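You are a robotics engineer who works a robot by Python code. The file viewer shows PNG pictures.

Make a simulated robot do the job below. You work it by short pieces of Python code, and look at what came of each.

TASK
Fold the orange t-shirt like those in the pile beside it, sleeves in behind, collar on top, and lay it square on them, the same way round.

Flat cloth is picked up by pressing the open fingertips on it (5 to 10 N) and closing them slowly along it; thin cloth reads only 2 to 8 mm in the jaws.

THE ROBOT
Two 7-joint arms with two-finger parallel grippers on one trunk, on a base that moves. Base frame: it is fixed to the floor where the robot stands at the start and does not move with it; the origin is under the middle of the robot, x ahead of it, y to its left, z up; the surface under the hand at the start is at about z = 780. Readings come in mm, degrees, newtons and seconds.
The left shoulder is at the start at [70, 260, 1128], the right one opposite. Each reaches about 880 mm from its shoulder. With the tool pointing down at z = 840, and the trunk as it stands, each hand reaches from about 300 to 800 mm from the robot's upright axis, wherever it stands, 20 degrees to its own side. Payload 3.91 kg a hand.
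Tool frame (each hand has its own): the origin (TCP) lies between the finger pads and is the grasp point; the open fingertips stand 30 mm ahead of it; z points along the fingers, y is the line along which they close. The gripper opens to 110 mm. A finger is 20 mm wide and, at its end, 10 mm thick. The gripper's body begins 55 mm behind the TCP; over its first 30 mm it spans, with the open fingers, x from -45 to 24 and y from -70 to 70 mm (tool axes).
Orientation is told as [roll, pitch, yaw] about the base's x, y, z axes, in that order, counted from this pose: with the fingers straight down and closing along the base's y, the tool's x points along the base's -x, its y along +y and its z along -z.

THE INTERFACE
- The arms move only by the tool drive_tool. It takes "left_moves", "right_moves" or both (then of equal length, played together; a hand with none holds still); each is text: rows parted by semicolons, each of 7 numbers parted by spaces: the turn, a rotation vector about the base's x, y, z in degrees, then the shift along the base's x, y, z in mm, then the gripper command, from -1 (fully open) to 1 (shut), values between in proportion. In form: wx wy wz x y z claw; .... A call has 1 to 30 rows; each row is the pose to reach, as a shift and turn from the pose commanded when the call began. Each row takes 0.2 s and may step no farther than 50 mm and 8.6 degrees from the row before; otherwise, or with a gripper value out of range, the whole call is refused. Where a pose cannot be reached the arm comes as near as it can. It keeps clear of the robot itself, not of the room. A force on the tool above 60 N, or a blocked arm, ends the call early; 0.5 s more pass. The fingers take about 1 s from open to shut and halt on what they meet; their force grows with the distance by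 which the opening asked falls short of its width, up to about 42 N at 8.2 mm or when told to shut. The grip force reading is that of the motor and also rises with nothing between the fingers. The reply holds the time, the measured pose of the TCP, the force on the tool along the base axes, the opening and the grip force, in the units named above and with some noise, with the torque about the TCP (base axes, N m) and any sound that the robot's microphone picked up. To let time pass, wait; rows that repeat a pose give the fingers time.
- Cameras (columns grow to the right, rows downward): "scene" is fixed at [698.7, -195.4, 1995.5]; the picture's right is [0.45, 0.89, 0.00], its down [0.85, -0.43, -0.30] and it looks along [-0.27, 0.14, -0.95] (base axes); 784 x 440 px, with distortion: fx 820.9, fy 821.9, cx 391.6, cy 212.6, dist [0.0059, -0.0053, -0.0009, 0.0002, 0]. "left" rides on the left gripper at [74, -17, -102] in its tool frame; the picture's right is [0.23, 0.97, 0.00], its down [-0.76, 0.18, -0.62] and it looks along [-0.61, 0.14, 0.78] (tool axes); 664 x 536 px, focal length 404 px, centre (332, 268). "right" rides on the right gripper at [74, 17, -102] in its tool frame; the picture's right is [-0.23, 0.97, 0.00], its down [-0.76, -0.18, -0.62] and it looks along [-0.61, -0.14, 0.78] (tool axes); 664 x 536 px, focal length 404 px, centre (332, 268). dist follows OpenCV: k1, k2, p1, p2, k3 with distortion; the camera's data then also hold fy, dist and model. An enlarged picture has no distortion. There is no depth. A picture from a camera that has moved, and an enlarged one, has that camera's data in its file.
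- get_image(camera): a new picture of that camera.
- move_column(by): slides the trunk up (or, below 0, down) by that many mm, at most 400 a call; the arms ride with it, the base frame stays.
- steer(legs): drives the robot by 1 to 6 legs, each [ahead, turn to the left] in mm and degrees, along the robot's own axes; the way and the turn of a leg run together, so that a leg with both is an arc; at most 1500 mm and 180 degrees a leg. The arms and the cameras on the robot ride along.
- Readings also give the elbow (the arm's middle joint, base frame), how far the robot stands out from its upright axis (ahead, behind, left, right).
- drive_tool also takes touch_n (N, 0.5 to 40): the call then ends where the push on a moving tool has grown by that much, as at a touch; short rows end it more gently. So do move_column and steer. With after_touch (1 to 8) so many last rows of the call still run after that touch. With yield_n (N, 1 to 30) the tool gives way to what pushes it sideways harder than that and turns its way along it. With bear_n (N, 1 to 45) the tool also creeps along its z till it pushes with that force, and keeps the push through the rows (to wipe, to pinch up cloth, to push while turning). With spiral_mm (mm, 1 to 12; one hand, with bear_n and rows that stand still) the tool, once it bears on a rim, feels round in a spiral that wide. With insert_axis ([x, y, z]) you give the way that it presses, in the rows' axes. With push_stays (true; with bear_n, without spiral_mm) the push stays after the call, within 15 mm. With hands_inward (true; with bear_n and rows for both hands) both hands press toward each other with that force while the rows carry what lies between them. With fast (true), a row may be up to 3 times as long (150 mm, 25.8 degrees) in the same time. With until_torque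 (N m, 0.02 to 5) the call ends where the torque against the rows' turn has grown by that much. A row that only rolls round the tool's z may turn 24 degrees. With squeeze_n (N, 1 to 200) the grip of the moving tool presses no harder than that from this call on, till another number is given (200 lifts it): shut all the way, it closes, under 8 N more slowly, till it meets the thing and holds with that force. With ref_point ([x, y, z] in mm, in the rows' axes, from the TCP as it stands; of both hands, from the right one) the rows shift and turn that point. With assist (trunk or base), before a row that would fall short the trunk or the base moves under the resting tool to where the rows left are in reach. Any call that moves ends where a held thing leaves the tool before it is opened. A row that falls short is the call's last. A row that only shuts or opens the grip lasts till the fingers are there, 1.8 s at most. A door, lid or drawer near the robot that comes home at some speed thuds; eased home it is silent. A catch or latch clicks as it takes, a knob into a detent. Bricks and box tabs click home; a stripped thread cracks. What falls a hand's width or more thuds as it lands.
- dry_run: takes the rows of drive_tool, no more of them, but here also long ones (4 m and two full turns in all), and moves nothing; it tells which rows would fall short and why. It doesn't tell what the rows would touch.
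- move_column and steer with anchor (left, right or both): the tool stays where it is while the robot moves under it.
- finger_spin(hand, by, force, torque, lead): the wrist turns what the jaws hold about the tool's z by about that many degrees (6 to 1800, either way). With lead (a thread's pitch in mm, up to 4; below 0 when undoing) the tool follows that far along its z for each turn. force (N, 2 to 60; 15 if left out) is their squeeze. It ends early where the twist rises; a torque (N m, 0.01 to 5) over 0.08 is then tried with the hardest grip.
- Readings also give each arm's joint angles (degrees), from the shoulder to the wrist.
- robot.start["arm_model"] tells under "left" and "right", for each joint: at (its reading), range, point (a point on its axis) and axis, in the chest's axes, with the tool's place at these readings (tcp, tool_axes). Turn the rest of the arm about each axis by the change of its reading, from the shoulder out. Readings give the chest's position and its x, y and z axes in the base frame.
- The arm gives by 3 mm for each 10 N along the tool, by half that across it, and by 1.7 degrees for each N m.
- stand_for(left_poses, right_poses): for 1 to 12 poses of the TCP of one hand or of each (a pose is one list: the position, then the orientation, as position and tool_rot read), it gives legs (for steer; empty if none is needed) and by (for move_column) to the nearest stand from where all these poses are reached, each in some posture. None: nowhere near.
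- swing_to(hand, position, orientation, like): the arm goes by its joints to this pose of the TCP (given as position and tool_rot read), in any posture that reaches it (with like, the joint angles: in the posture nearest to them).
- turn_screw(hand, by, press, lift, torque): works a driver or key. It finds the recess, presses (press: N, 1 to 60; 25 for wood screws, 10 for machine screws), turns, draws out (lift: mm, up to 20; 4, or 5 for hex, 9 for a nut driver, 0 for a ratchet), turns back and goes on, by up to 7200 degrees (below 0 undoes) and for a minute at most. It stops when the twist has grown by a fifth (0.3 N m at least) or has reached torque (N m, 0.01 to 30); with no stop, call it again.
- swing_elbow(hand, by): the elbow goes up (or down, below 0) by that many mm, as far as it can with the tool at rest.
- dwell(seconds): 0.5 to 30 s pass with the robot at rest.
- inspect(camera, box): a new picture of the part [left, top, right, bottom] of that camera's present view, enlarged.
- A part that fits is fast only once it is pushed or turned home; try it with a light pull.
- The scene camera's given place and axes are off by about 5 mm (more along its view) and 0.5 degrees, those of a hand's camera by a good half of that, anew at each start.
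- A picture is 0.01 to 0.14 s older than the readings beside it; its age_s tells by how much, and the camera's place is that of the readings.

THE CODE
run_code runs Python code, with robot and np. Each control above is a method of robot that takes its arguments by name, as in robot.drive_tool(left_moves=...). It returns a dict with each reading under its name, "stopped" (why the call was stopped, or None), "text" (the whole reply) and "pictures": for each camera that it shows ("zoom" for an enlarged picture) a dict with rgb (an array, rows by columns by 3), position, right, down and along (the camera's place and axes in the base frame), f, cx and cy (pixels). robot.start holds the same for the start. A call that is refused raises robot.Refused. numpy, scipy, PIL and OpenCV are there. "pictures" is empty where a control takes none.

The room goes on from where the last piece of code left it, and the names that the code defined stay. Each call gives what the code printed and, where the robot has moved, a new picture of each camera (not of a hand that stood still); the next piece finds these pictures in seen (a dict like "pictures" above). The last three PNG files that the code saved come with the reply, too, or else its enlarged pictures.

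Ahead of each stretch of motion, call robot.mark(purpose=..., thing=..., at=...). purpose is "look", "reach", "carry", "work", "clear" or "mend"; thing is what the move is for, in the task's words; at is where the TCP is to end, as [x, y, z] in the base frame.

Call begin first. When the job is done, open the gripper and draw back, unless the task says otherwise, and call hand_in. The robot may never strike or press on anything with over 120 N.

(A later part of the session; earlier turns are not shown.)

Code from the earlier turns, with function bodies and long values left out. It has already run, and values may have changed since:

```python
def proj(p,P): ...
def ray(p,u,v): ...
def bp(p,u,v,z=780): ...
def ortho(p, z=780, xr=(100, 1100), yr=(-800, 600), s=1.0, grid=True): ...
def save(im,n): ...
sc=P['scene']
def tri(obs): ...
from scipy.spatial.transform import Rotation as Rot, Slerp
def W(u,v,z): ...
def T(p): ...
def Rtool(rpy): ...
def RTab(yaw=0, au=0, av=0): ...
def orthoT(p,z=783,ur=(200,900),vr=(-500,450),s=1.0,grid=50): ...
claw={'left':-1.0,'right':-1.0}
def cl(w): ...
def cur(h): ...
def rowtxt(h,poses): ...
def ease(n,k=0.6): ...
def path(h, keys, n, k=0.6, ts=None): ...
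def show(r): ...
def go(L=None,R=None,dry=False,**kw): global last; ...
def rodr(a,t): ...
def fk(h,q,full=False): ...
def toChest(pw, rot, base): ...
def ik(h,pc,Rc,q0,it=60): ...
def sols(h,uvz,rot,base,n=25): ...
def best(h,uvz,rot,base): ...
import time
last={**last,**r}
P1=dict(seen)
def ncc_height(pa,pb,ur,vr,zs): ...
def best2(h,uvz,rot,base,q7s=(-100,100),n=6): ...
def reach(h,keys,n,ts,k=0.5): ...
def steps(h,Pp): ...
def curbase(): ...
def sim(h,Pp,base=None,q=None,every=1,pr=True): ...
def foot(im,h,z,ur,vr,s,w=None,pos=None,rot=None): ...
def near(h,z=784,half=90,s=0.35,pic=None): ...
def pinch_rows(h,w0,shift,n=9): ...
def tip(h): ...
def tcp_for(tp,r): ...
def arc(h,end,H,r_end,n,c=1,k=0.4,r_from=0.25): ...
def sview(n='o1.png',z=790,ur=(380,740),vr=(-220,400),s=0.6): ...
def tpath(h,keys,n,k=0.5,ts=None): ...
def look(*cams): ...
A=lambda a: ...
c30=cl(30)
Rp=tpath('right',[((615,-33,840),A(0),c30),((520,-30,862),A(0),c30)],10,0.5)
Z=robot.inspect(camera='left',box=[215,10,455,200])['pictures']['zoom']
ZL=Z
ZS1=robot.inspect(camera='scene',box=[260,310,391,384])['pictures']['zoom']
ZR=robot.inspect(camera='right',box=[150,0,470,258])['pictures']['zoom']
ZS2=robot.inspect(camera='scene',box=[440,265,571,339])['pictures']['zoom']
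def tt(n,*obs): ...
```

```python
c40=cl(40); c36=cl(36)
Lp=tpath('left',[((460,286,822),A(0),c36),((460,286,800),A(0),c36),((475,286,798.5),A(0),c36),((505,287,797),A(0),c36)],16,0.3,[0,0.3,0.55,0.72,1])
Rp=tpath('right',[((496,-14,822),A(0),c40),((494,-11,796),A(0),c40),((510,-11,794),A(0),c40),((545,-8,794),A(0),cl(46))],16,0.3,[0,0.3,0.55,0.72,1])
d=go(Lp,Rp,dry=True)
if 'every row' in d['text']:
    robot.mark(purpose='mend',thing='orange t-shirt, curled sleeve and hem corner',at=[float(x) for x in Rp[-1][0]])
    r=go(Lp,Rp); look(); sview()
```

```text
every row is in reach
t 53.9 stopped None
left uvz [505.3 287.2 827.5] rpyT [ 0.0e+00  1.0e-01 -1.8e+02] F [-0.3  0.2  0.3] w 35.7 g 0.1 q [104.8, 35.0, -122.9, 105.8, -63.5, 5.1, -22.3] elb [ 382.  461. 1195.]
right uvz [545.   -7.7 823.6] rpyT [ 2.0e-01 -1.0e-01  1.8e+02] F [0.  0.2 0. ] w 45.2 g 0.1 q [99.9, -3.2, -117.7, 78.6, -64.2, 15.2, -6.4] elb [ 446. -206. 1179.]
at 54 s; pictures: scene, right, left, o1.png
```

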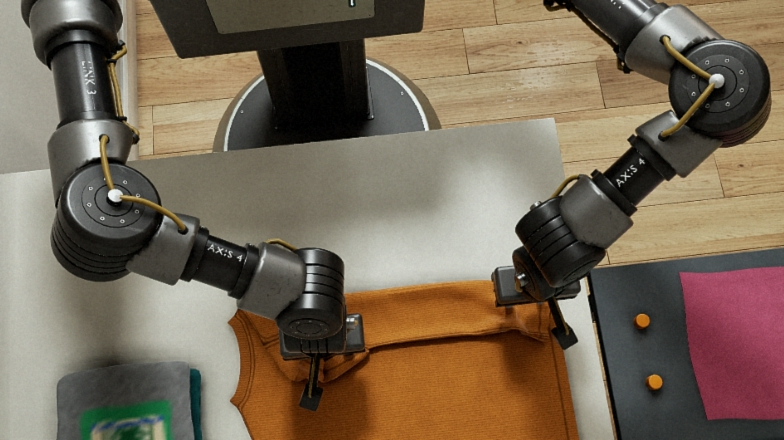

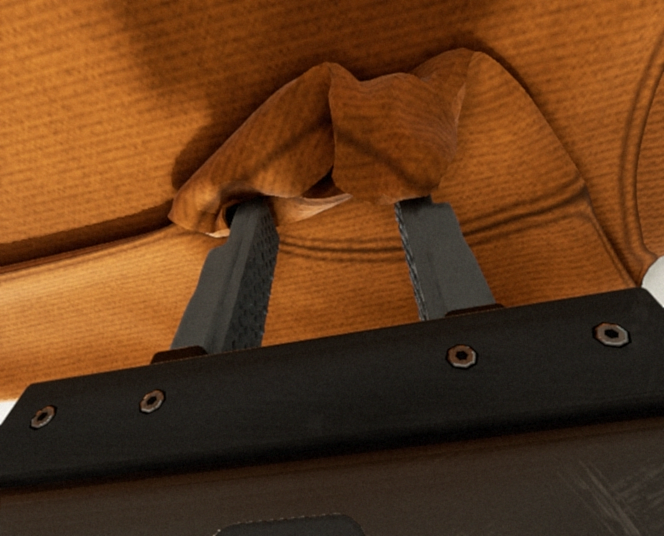

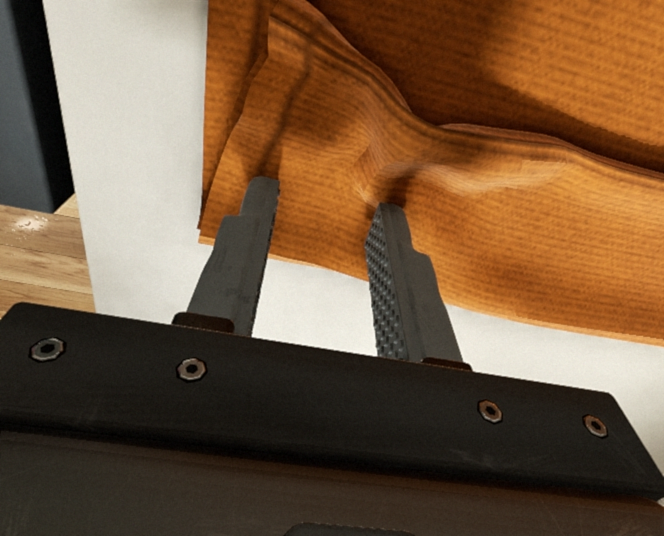

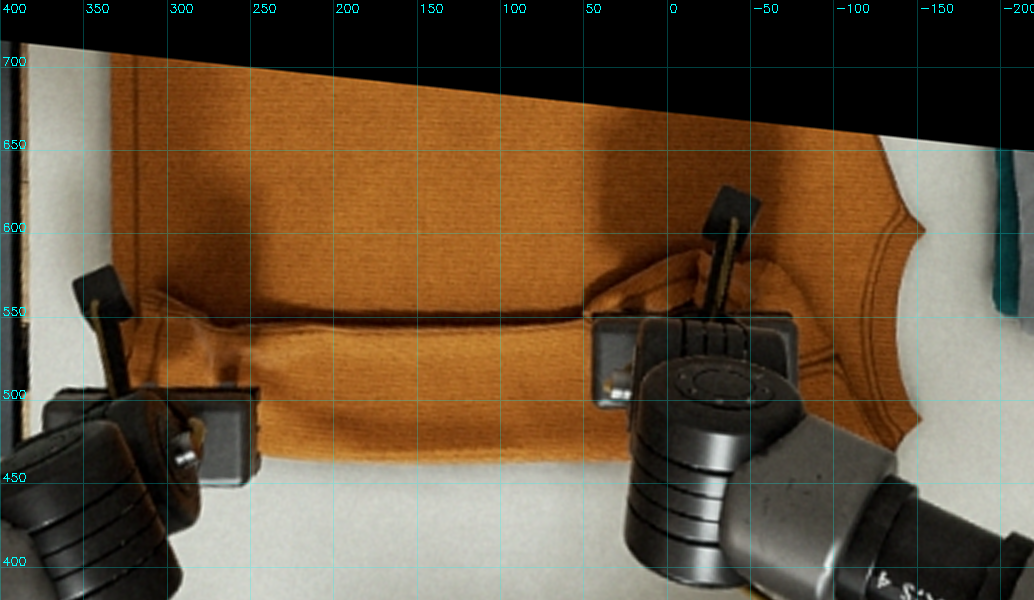

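```python
Lp=tpath('left',[((535,288,796),A(0),cl(42)),((575,289,796),A(0),cl(50))],12,0.3)
Rp=tpath('right',[((585,-8,795),A(0),cl(56)),((642,-12,795),A(0),cl(62))],12,0.3)
d=go(Lp,Rp,dry=True)
if 'every row' in d['text']:
    robot.mark(purpose='mend',thing='orange t-shirt, curled sleeve and hem corner',at=[float(x) for x in Rp[-1][0]])
    r=go(Lp,Rp); look(); sview()
```

```text
every row is in reach
t 56.9 stopped None
left uvz [575.1 288.6 825.2] rpyT [1.000e-01 3.000e-01 1.799e+02] F [-0.2  0.2  0.2] w 48.7 g 0.2 q [102.5, 28.9, -123.3, 87.2, -63.1, 12.1, -33.0] elb [ 404.  426. 1186.]
right uvz [642.5 -12.  824.9] rpyT [-3.0e-01  1.0e-01 -1.8e+02] F [-0.3 -0.   0. ] w 62.1 g 0.1 q [96.4, -13.9, -131.1, 42.7, -62.4, 34.7, -26.2] elb [ 434. -141. 1149.]
at 57 s; pictures: scene, right, left, o1.png
```

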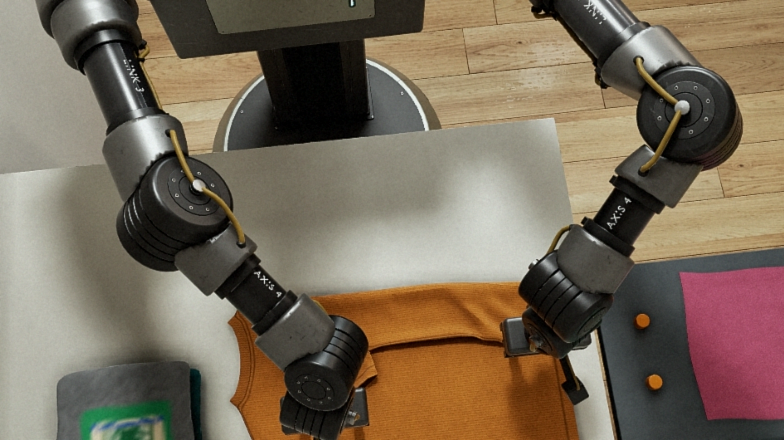

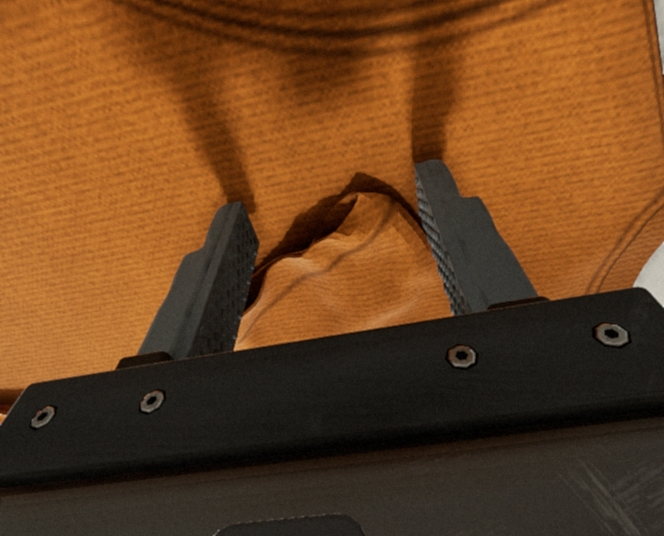

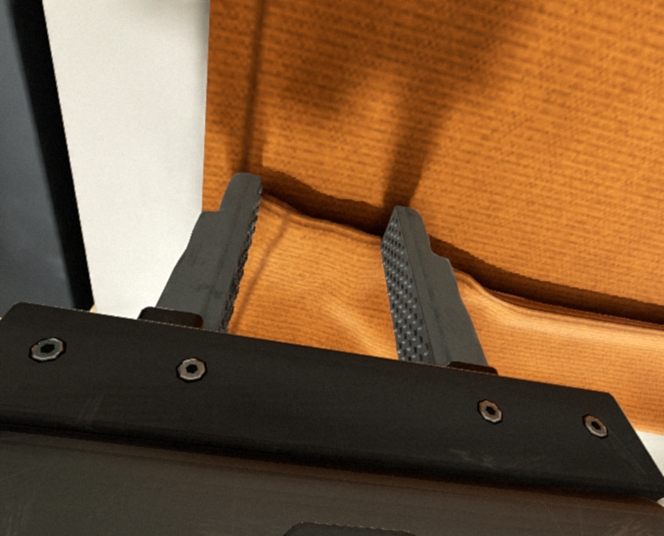

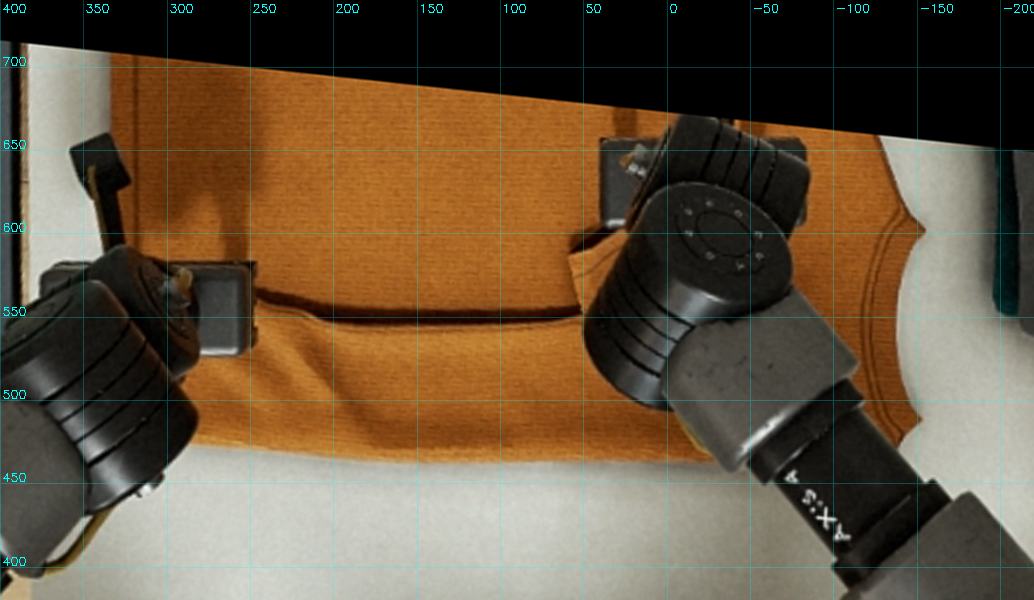

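```python
def inchest(p,head):
    Ri=Rot.from_euler('z',-head,degrees=True); q=dict(p)
    for k in ('position','right','down','along'): q[k]=Ri.apply(np.array(p[k],float))
    return q
print('chest corner',tri([(inchest(sc,0),222,85.5),(inchest(P1['scene'],-20),179,57.5)]))
Z=robot.inspect(camera='scene',box=[140,0,460,170])['pictures']['zoom']; save(Z['rgb'],'z1.png')
for ub in (130,150,170):
    B=(ub,0,0.85,1128)
    print(ub,[int(best2(h,uvz,RTab(yaw,0,av),B)[0]) for h,uvz,yaw,av in (('right',(797,-30,812),90,0),('right',(650,-30,940),90,-15),('right',(510,-30,830),90,-35),('right',(470,-30,824),90,0),('left',(715,305,812),270,0),('left',(600,305,830),270,-35),('left',(540,305,824),270,0))])
```

```text
chest corner (array([ 137.20105401, -173.69115771,  959.26240133]), [array([0.1, 0.2]), array([-0. , -0.2])])
130 [6, 18, -7, 18, 15, 9, 17]
150 [10, 19, -17, 14, 16, 5, 12]
170 [14, 20, -26, 11, 17, 3, 8]
at 57 s; pictures: z1.png
```

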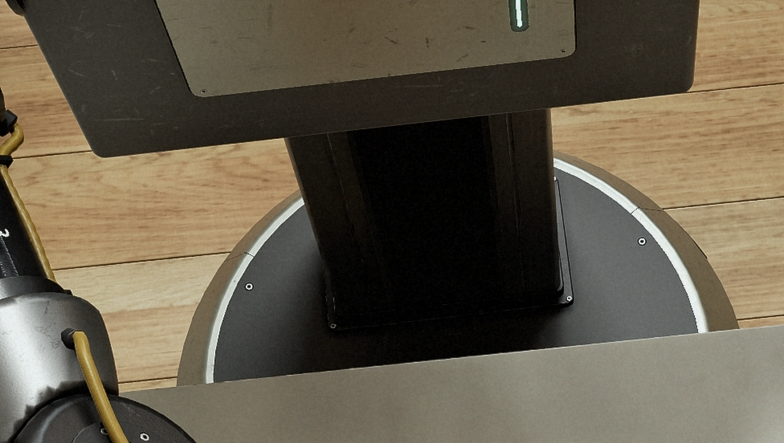

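```python
def b3(h,uvz,rots,base):
    o=[]
    for rot in rots:
        m,q=best2(h,uvz,rot,base,q7s=(0,),n=3)
        el=Rot.from_euler('z',base[2],degrees=True).apply(fk(h,q,True)[2][3])+[base[0],base[1],base[3]]
        o.append((m,el))
    return o
t0=time.time()
for ub,vb,hd in ((135,0,0),(135,10,10),(135,10,20),(135,10,30),(135,10,40),(135,70,0),(135,70,10),(135,70,20)):
    B=(ub,vb,hd,1128); f=lambda o:[int(x[0]) for x in o]
    print(B,'R start',f(b3('right',(620,310,812),[RTab(180,0,a) for a in (0,-15,-30)],B)),'L start',f(b3('left',(510,310,812),[RTab(180,0,a) for a in (0,-15,-30)],B)),
      'L end',f(b3('left',(500,-120,835),[RTab(180,u_,a) for u_,a in ((0,0),(0,-20),(20,0),(-20,0))],B)),'R end',f(b3('right',(610,-120,835),[RTab(180,u_,a) for u_,a in ((0,0),(20,0),(35,0))],B)))
print(time.time()-t0)
```

```text
(135, 0, 0, 1128) R start [-152, -125, -86] L start [10, -1, -26] L end [3, -19, -49, 16] R end [21, 30, 31]
(135, 10, 10, 1128) R start [-71, -54, -57] L start [19, 9, 2] L end [-37, -50, -93, 6] R end [20, 20, 21]
(135, 10, 20, 1128) R start [-14, -11, -18] L start [24, 19, 11] L end [-77, -79, -132, -25] R end [13, 11, 13]
(135, 10, 30, 1128) R start [13, 10, 5] L start [25, 25, 20] L end [-117, -110, -171, -69] R end [4, 4, 7]
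(135, 10, 40, 1128) R start [17, 14, 10] L start [16, 22, 26] L end [-156, -137, -205, -111] R end [-16, -6, 3]
(135, 70, 0, 1128) R start [-69, -62, -63] L start [9, -3, -32] L end [-33, -51, -88, 7] R end [21, 29, 31]
(135, 70, 10, 1128) R start [-22, -18, -24] L start [19, 9, 2] L end [-75, -82, -129, -23] R end [20, 20, 22]
(135, 70, 20, 1128) R start [8, 6, 2] L start [23, 19, 11] L end [-117, -116, -171, -93] R end [11, 11, 15]
1.566640853881836
at 57 s; pictures: none, as the robot has not moved
```

```python
c44=cl(44)
Lp=path('left',[(W(576,293,870),RTab(200),c44),(W(578,303,905),RTab(270),c44)],15,0.3,[0,0.3,1])
Rp=path('right',[(W(638,-16,870),RTab(160),c44),(W(620,-30,915),RTab(90),c44)],15,0.3,[0,0.3,1])
print(steps('left',Lp),steps('right',Rp))
d=go(Lp,Rp,dry=True)
if 'every row' in d['text']:
    robot.mark(purpose='reach',thing='orange t-shirt, far sleeve and hem corner',at=[float(x) for x in W(755,-30,915)])
    r=go(Lp,Rp)
    r=robot.steer(legs=[[135,-0.85]]); last={**last,**r}; show(r); print(r['robot x, y, heading'],curbase())
    look(); sview()
    save(np.hstack([near('left',787,170,0.65),near('right',787,170,0.65)]),'o2.png')
```

```text
[10.2  7.8] [10.1  7.8]
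every row is in reach
t 60.4 stopped None
left uvz [577.2 302.9 905. ] rpyT [ -0.1   0.  -89.7] F [-0.   0.1  0.1] w 44.7 g 0.1 q [109.0, 31.4, -117.5, 87.2, -73.5, 17.0, 53.8] elb [ 388.  439. 1223.]
right uvz [619.5 -29.6 914.8] rpyT [ 0.1  0.  89.9] F [-0.   0.1 -0.1] w 44.1 g 0.1 q [106.5, -6.0, -119.3, 57.9, -71.9, 30.2, 65.4] elb [ 435. -187. 1219.]
t 61.9 stopped None
left uvz [714.6 292.7 907.2] rpyT [ -0.    0.1 -90.9] F [-0.1  0.1  0.3] w 44.7 g 0.2 q [109.1, 31.4, -117.5, 87.1, -73.6, 17.1, 53.6] elb [ 530.  433. 1224.]
right uvz [750.4 -40.4 916.5] rpyT [ 0.  0. 89.] F [-0.2  0.   0. ] w 44.1 g 0.0 q [106.6, -6.1, -119.3, 57.8, -72.0, 30.3, 65.2] elb [ 565. -195. 1219.]
[123.5, -46.2, -21.0] (np.float64(131.31783839095993), np.float64(0.7907719808690061), -0.14999999999999858, np.float64(1127.1))
at 62 s; pictures: scene, right, left, o1.png, o2.png
```

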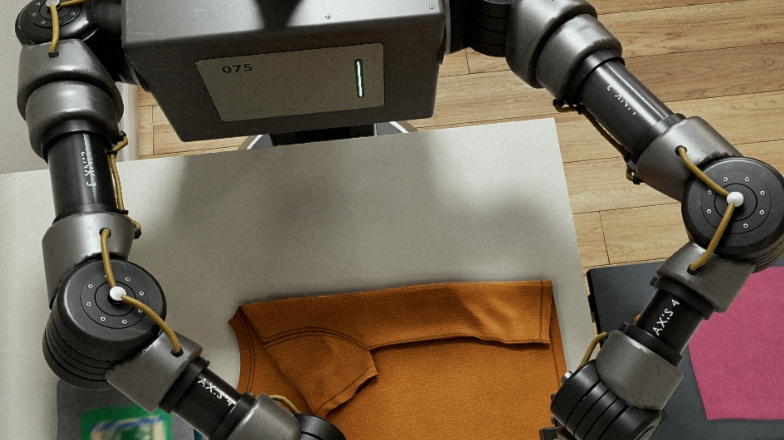

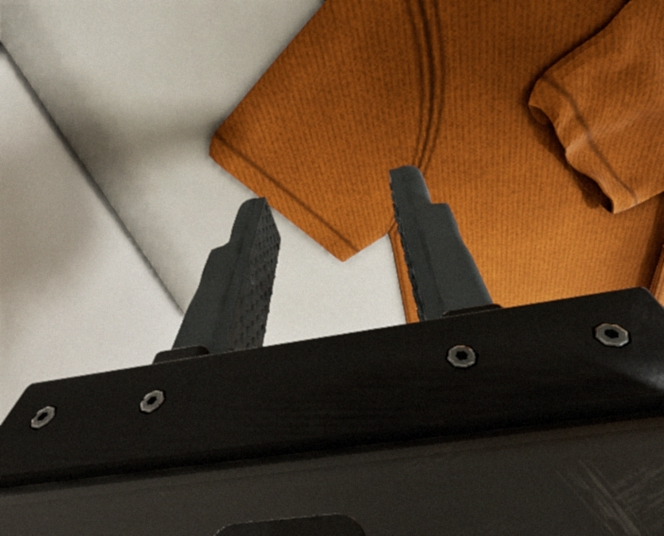

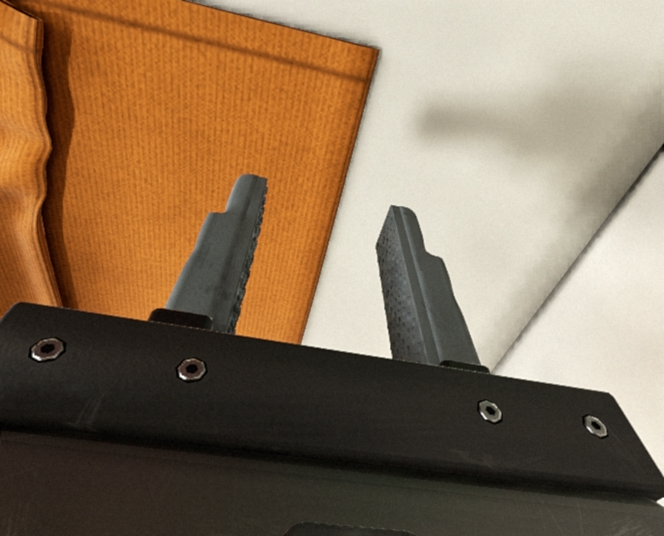

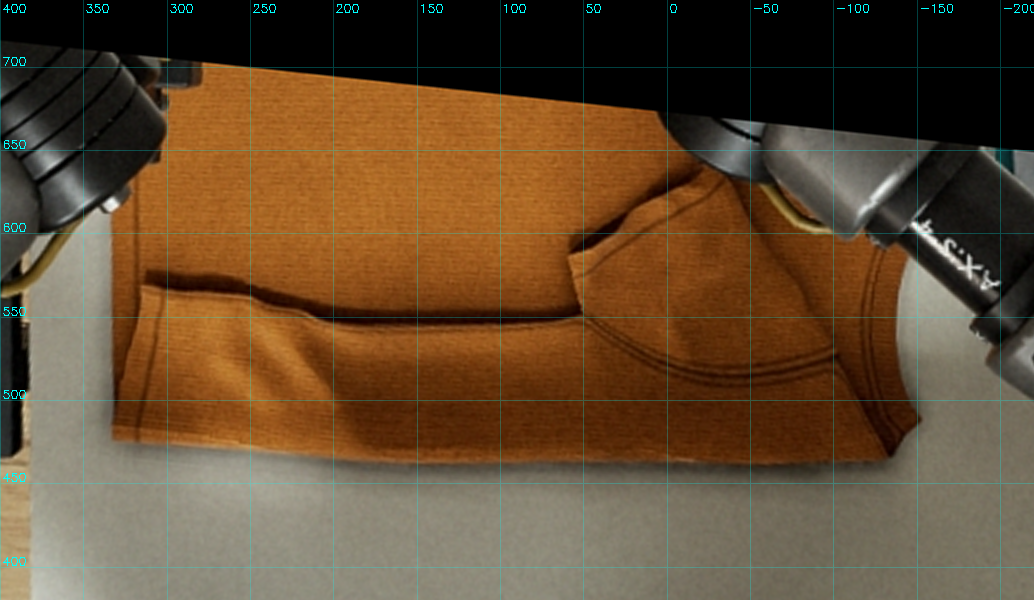

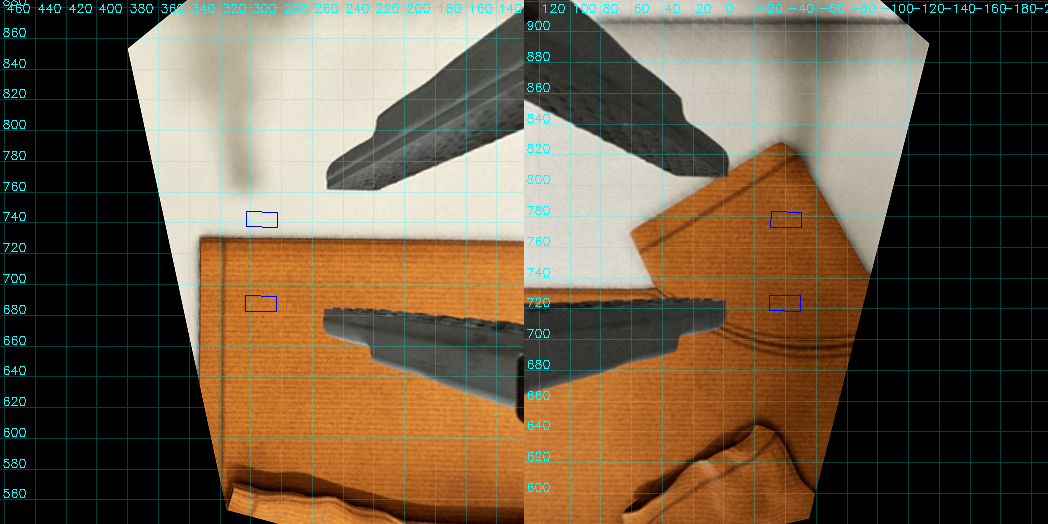

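```python
for n,(h,u,v) in dict(corner=('left',379,47),tipR=('right',210,153),low=('right',342,261),arm=('right',389,235),neartip=('right',528,103)).items(): print(n,np.round(T(bp(seen[h],u,v,786)),1))
c36=cl(36)
Lp=path('left',[(W(704,308,850),RTab(270),c36),(W(703,311,820),RTab(270),c36)],8,0.5)
Rp=path('right',[(W(785,-21,850),RTab(90),c44),(W(790,-17,820),RTab(90),c44)],8,0.5)
d=go(Lp,Rp,dry=True)
if 'every row' in d['text']:
    robot.mark(purpose='reach',thing='orange t-shirt, far sleeve and hem corner',at=[float(x) for x in W(790,-17,812)])
    r=go(Lp,Rp); look(); save(np.hstack([near('left',786),near('right',786)]),'o2.png')
```

```text
corner [730.3 333.5 786. ]
tipR [827.7 -37.6 786. ]
low [769.7  61.5 786. ]
arm [733.   47.4 786. ]
neartip [644.  -20.9 786. ]
every row is in reach
t 63.9 stopped None
left uvz [704.8 311.9 818.9] rpyT [ -0.1   0.1 -90. ] F [-0.1 -0.   0.3] w 35.7 g 0.1 q [99.8, 34.2, -118.5, 87.5, -67.6, 9.2, 53.4] elb [ 532.  450. 1169.]
right uvz [792.1 -16.  819. ] rpyT [ 0.   0.  90.1] F [-0.1 -0.  -0.1] w 44.1 g 0.0 q [92.3, -20.8, -142.4, 27.1, -61.0, 46.9, 59.3] elb [ 551. -109. 1116.]
at 64 s; pictures: scene, right, left, o2.png
```

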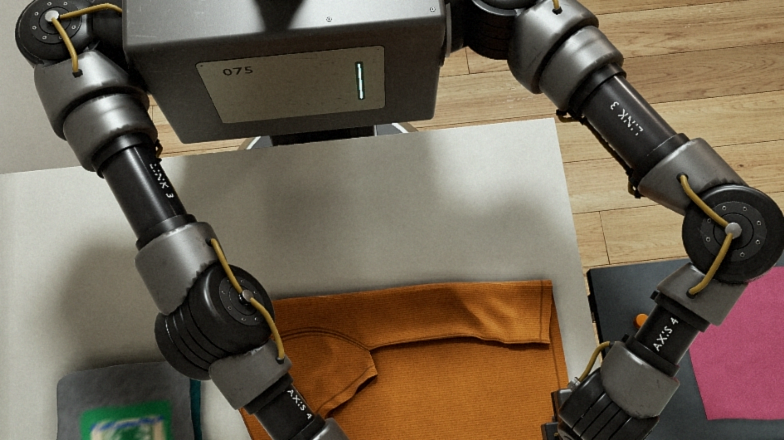

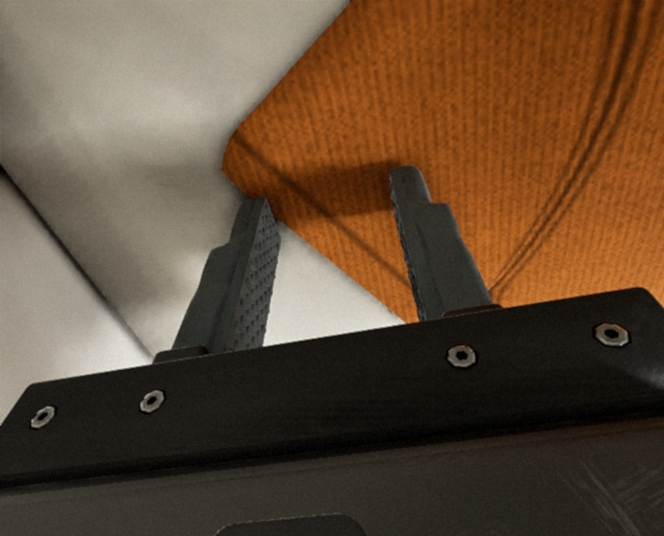

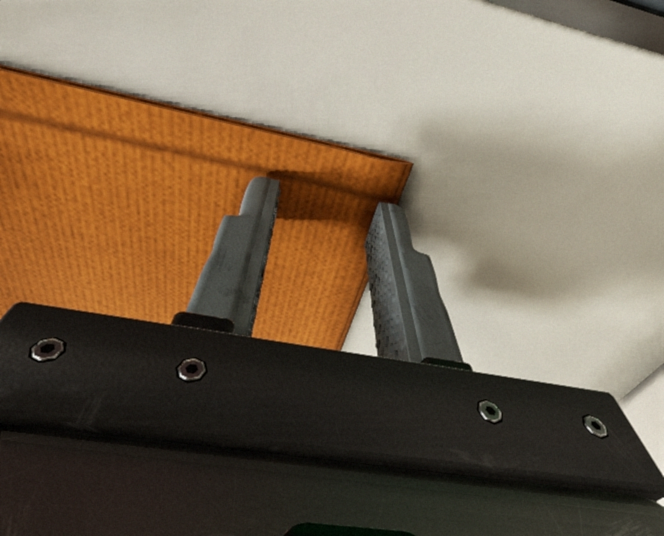

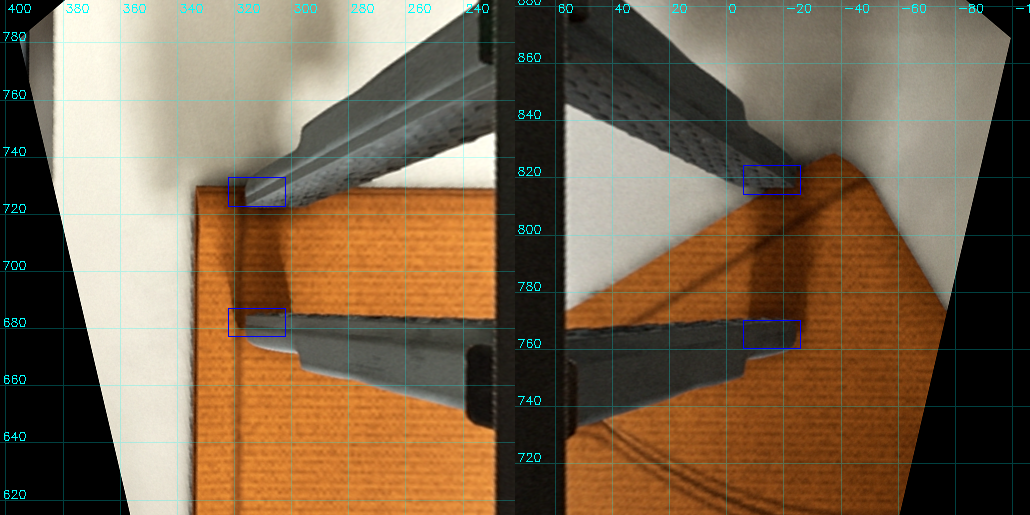

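```python
Lp=path('left',[(W(702,313,819),RTab(270),c36)],3,0.5); Rp=path('right',[(W(790,-37,819),RTab(90),c44)],3,0.5)
robot.mark(purpose='reach',thing='orange t-shirt, far sleeve and hem corner',at=[float(x) for x in W(790,-37,812)])
go(Lp,Rp)
def hold(h,n): p,r=cur(h); return [(p,r,claw[h])]*n
r=go(hold('left',5),hold('right',5),bear_n=7,push_stays=True)
if min(last['left_force'][2],last['right_force'][2])>4:
    r=go(pinch_rows('left',36,[-15,0,0],7),pinch_rows('right',44,[-19,0,0],7),bear_n=7)
```

```text
t 64.9 stopped None
left uvz [702.1 312.7 818.3] rpyT [ -0.1   0.1 -90. ] F [-0.1  0.1  0.2] w 35.7 g 0.1 q [99.8, 34.6, -118.4, 88.3, -67.6, 8.8, 53.7] elb [ 530.  451. 1168.]
right uvz [790.3 -37.5 818.8] rpyT [ 0.   0.  90.1] F [-0.3 -0.2 -0.1] w 44.1 g 0.0 q [93.7, -15.7, -133.9, 33.4, -64.5, 38.5, 56.4] elb [ 562. -138. 1129.]
t 66.1 stopped None
left uvz [701.9 312.6 812.2] rpyT [  0.    0.1 -89.9] F [0.9 0.9 8.1] w 35.7 g 0.0 q [98.9, 34.4, -118.5, 87.6, -67.0, 8.3, 53.4] elb [ 531.  451. 1164.]
right uvz [789.9 -37.3 812.6] rpyT [-0.1 -0.1 90.1] F [-0.5  0.1  7.4] w 44.1 g 0.2 q [92.7, -16.1, -134.8, 32.3, -63.8, 38.8, 56.4] elb [ 561. -135. 1122.]
t 68.1 stopped None
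left uvz [687.8 312.3 812.4] rpyT [ -0.   -0.4 -89.9] F [ 1.9 -0.1  6.6] w 4.9 g 7.1 q [99.1, 36.4, -117.8, 91.8, -67.2, 6.9, 55.4] elb [ 525.  462. 1164.]
right uvz [771.6 -37.8 812.7] rpyT [-0.4 -0.2 89.9] F [ 0.9 -0.2  7.1] w 2.6 g 41.8 q [94.5, -10.5, -124.9, 44.7, -66.0, 27.7, 59.7] elb [ 571. -168. 1138.]
at 68 s; pictures: scene, right, left
```

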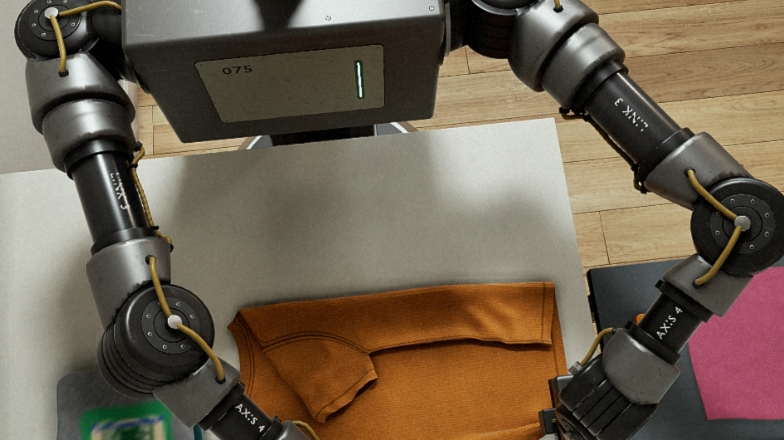

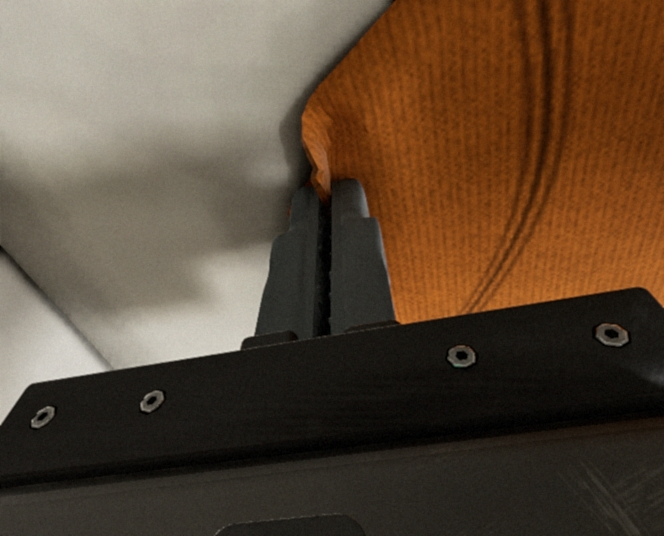

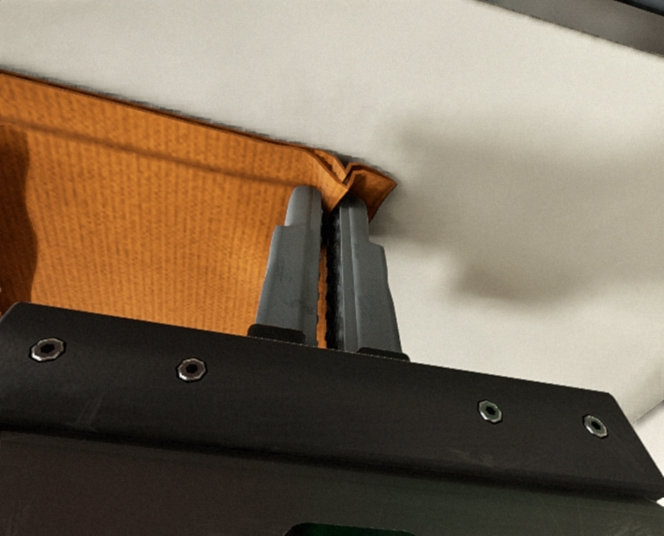

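```python
g=robot.get_image(camera='left'); print(g['text'], [k for k in g])
sview()
Z=robot.inspect(camera='left',box=[270,110,430,240])['pictures']['zoom']; save(Z['rgb'],'z1.png')
Z=robot.inspect(camera='right',box=[250,90,410,220])['pictures']['zoom']; save(Z['rgb'],'z2.png')
```

```text
taken ['stopped', 'text', 'taken', 'pictures']
at 68 s; pictures: o1.png, z1.png, z2.png
```

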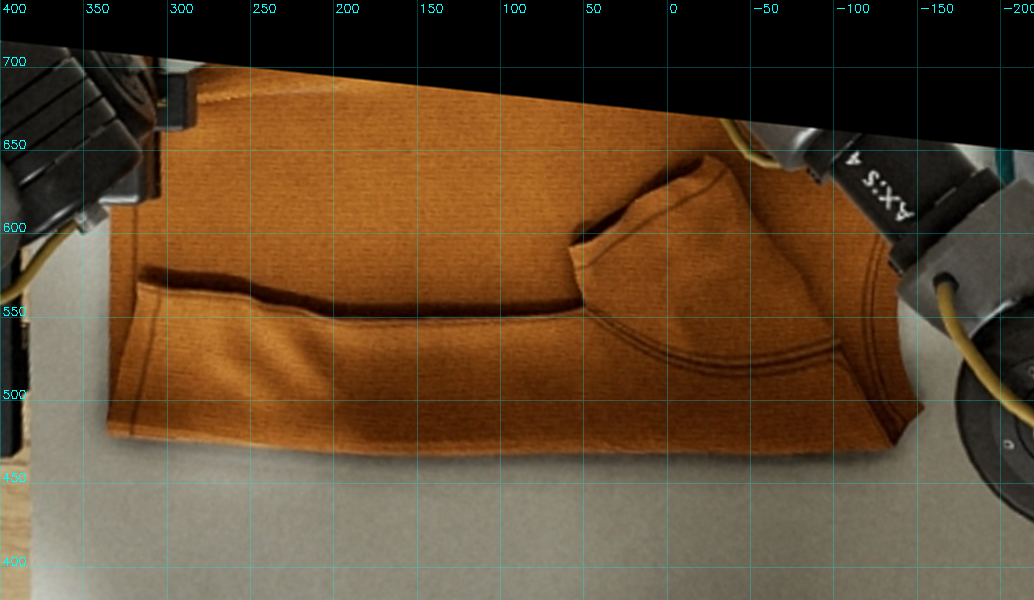

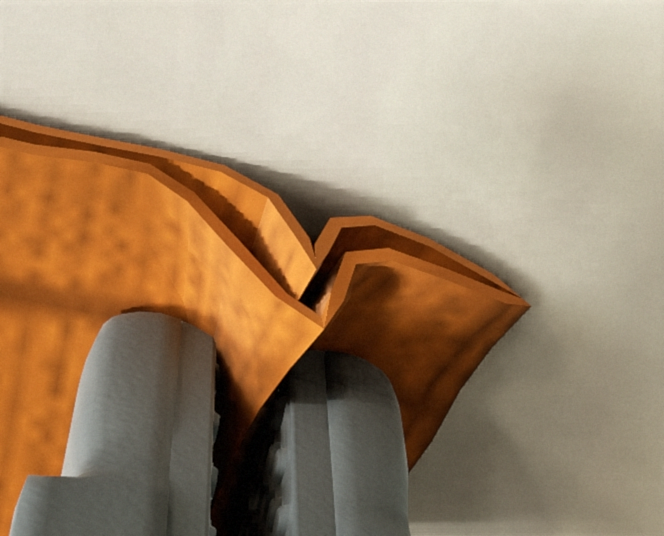

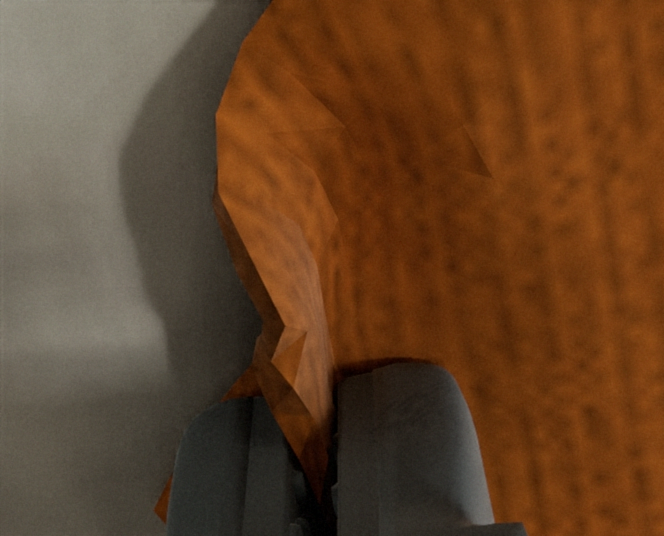

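```python
AL=lambda a:RTab(270,0,a); AR=lambda a:RTab(90,0,a)
Lp=tpath('left',[((685,312,791),AL(-2),1),((674,312,804),AL(-10),1),((660,312,812),AL(-20),1)],12,0.4,[0,0.25,0.62,1])
Rp=tpath('right',[((763,-38,806),AR(-2),1),((722,-37,850),AR(-8),1),((662,-36,876),AR(-15),1)],12,0.4,[0,0.25,0.62,1])
d=go(Lp,Rp,dry=True)
if 'every row' in d['text']:
    robot.mark(purpose='work',thing='orange t-shirt, fold far side in',at=[float(x) for x in W(560,-36,850)])
    r=go(Lp,Rp)
```

```text
every row is in reach
t 71.0 stopped None
left uvz [649.1 311.9 837.1] rpyT [ 19.9   0.4 -90. ] F [-0.1  0.2  0.6] w 4.9 g 6.8 q [101.6, 46.9, -116.3, 119.0, -64.0, -20.3, 68.9] elb [ 482.  516. 1170.]
right uvz [653.4 -35.9 901.3] rpyT [-14.4   0.3  89.9] F [-0.1 -0.3 -0.2] w 2.6 g 42.3 q [109.0, 3.2, -110.7, 102.2, -69.3, 0.3, 98.0] elb [ 565. -253. 1241.]
at 71 s; pictures: scene, right, left
```

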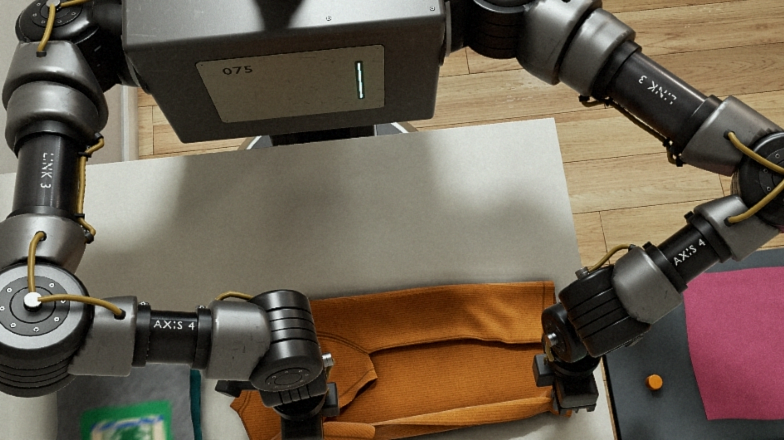

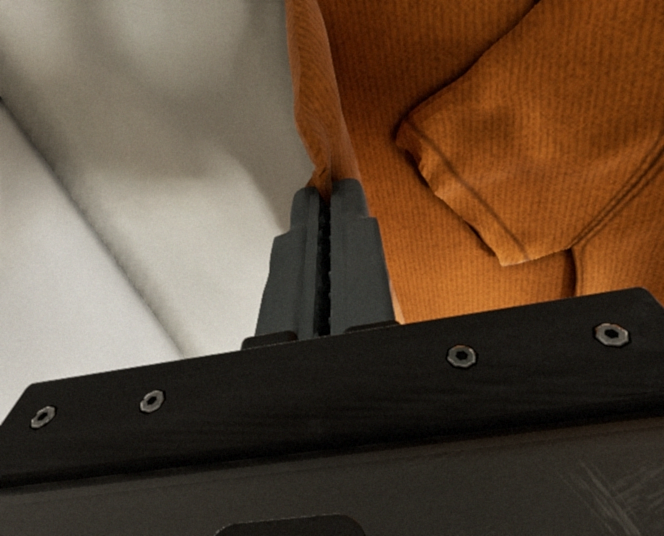

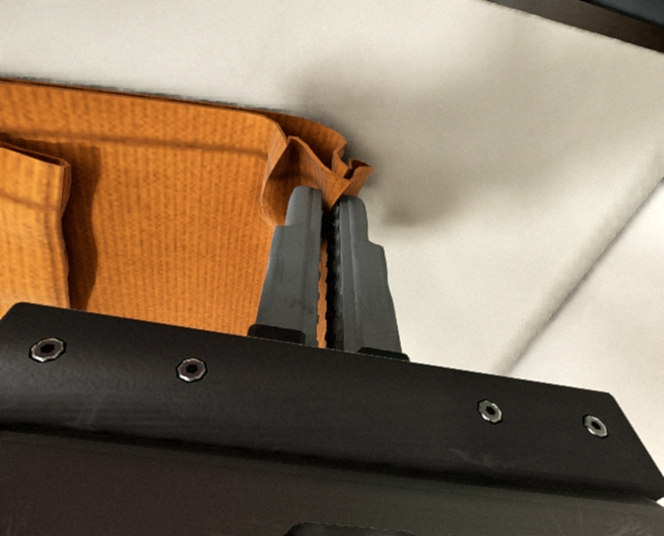

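```python
sview()
Z=robot.inspect(camera='left',box=[220,80,420,242])['pictures']['zoom']; save(Z['rgb'],'z1.png')
Z=robot.inspect(camera='scene',box=[300,330,600,440])['pictures']['zoom']; save(Z['rgb'],'z2.png')
```

```text
at 72 s; pictures: o1.png, z1.png, z2.png
```

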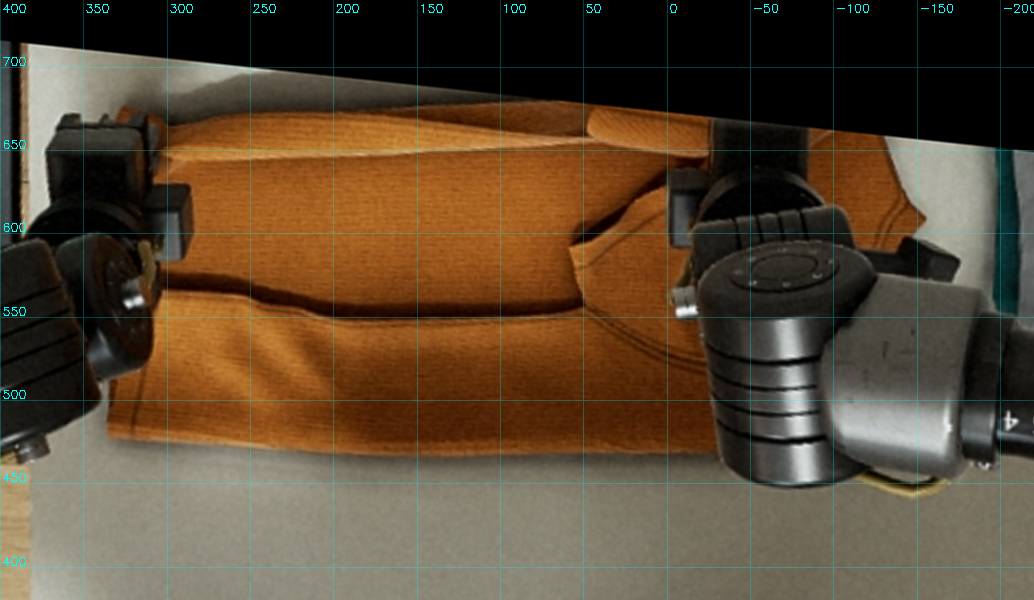

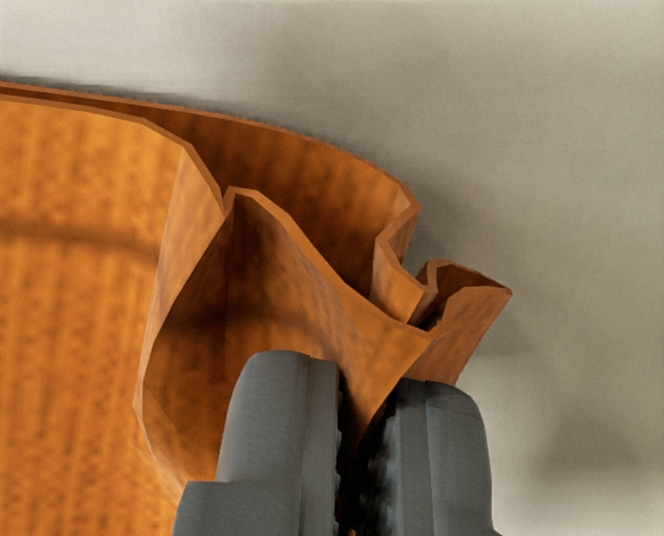

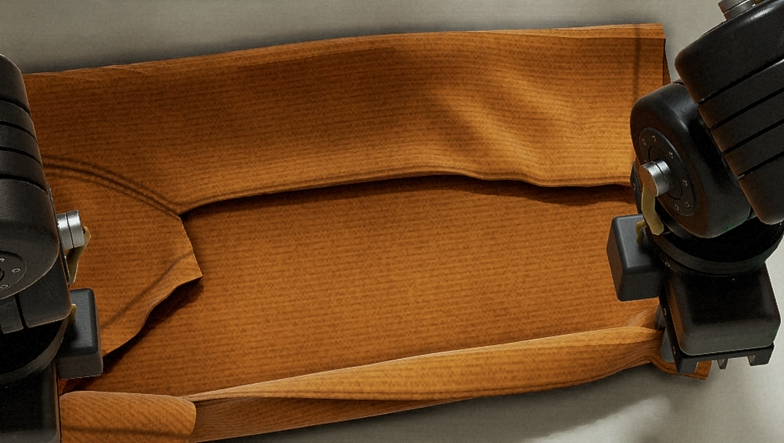

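```python
Lp=tpath('left',[((642,312,812),AL(-28),1),((626,312,807),AL(-35),1)],12,0.4,[0,0.5,1])
Rp=tpath('right',[((608,-37,862),AR(-22),1),((566,-38,824),AR(-28),1)],12,0.4,[0,0.5,1])
d=go(Lp,Rp,dry=True)
if 'every row' in d['text']:
    robot.mark(purpose='work',thing='orange t-shirt, fold far side in',at=[float(x) for x in Rp[-1][0]])
    r=go(Lp,Rp); look(); sview(); save(np.hstack([near('left',792,130,0.5),near('right',792,130,0.5)]),'o2.png')
```

```text
every row is in reach
t 74.4 stopped None
left uvz [608.4 312.3 831.5] rpyT [ 35.1  -0.2 -90.1] F [-0.2  0.   0.8] w 4.9 g 6.4 q [97.0, 51.8, -118.3, 134.6, -61.5, -46.8, 75.1] elb [ 461.  540. 1145.]
right uvz [552.5 -37.9 850.7] rpyT [-28.    0.1  90.3] F [-0.2 -0.2 -0.1] w 2.6 g 42.5 q [111.0, -11.3, -121.7, 128.0, -69.3, -23.8, 136.3] elb [ 550. -161. 1244.]
at 74 s; pictures: scene, right, left, o1.png, o2.png
```

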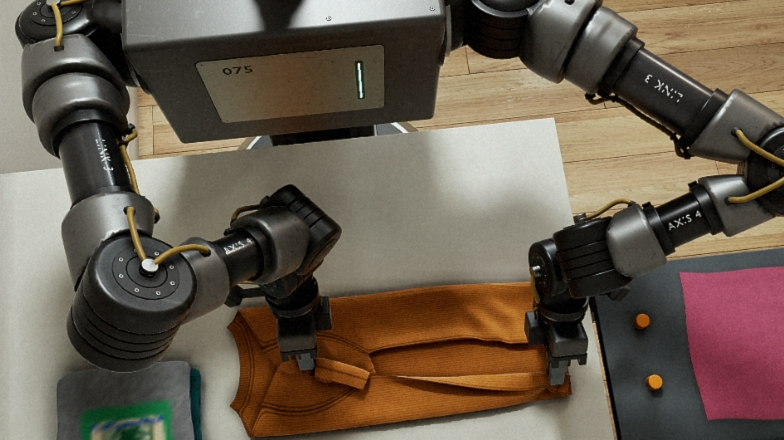

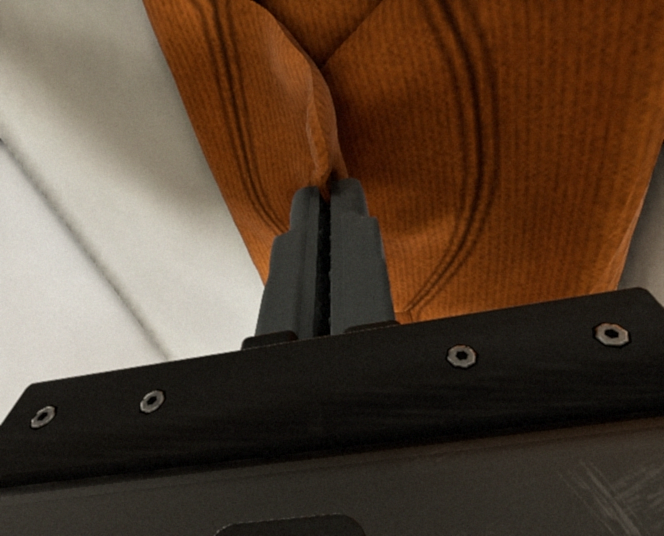

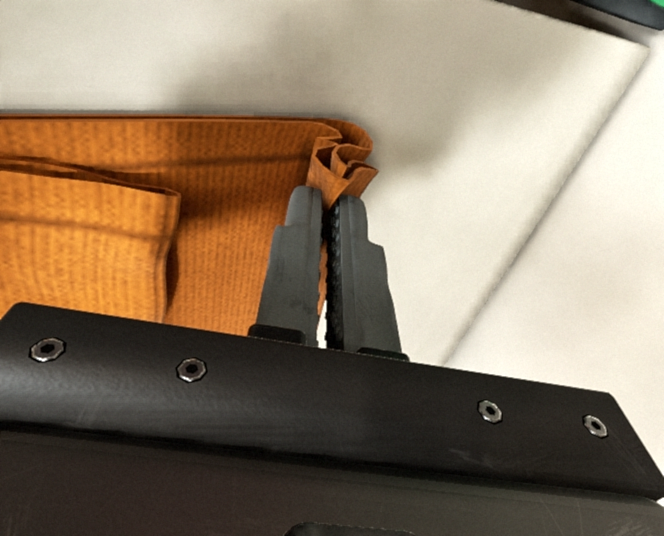

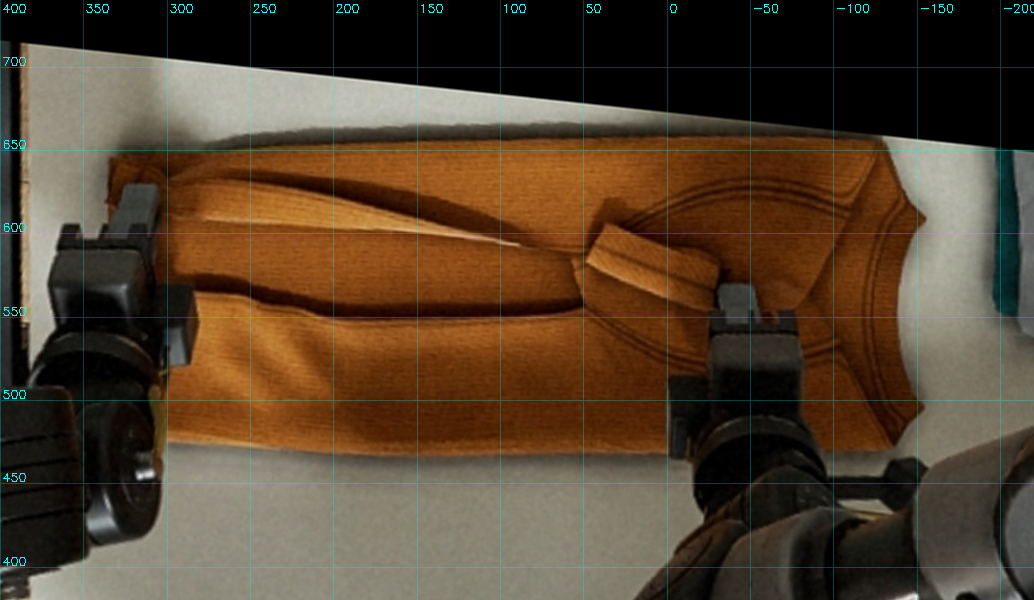

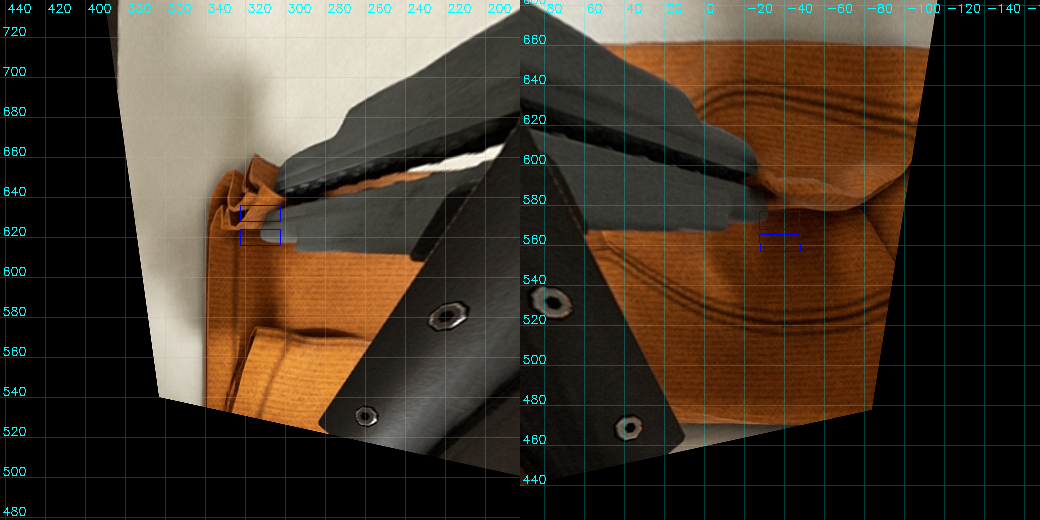

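```python
Lp=tpath('left',[((626,312,807),AL(-35),1),((622,312,809),AL(-35),cl(36)),((600,312,835),AL(-22),cl(44))],12,0.2,[0,0.2,0.58,1])
Rp=tpath('right',[((560,-38,814),AR(-28),1),((554,-38,815),AR(-28),cl(36)),((532,-38,845),AR(-18),cl(44))],12,0.2,[0,0.2,0.58,1])
d=go(Lp,Rp,dry=True)
if 'every row' in d['text']:
    robot.mark(purpose='clear',thing='orange t-shirt, far side',at=[float(x) for x in Rp[-1][0]])
    r=go(Lp,Rp); look(); sview()
```

```text
every row is in reach
t 77.5 stopped None
left uvz [588.9 311.9 862.3] rpyT [ 22.    0.  -90.2] F [-0.3  0.1  0.6] w 42.9 g 0.1 q [107.8, 49.8, -118.9, 135.1, -68.0, -24.2, 81.3] elb [ 462.  531. 1192.]
right uvz [522.3 -37.9 873.6] rpyT [-18.   -0.1  89.9] F [-0.1 -0.  -0.3] w 42.9 g 0.1 q [114.0, -6.2, -114.8, 130.3, -66.3, -11.5, 132.7] elb [ 549. -192. 1265.]
at 78 s; pictures: scene, right, left, o1.png
```

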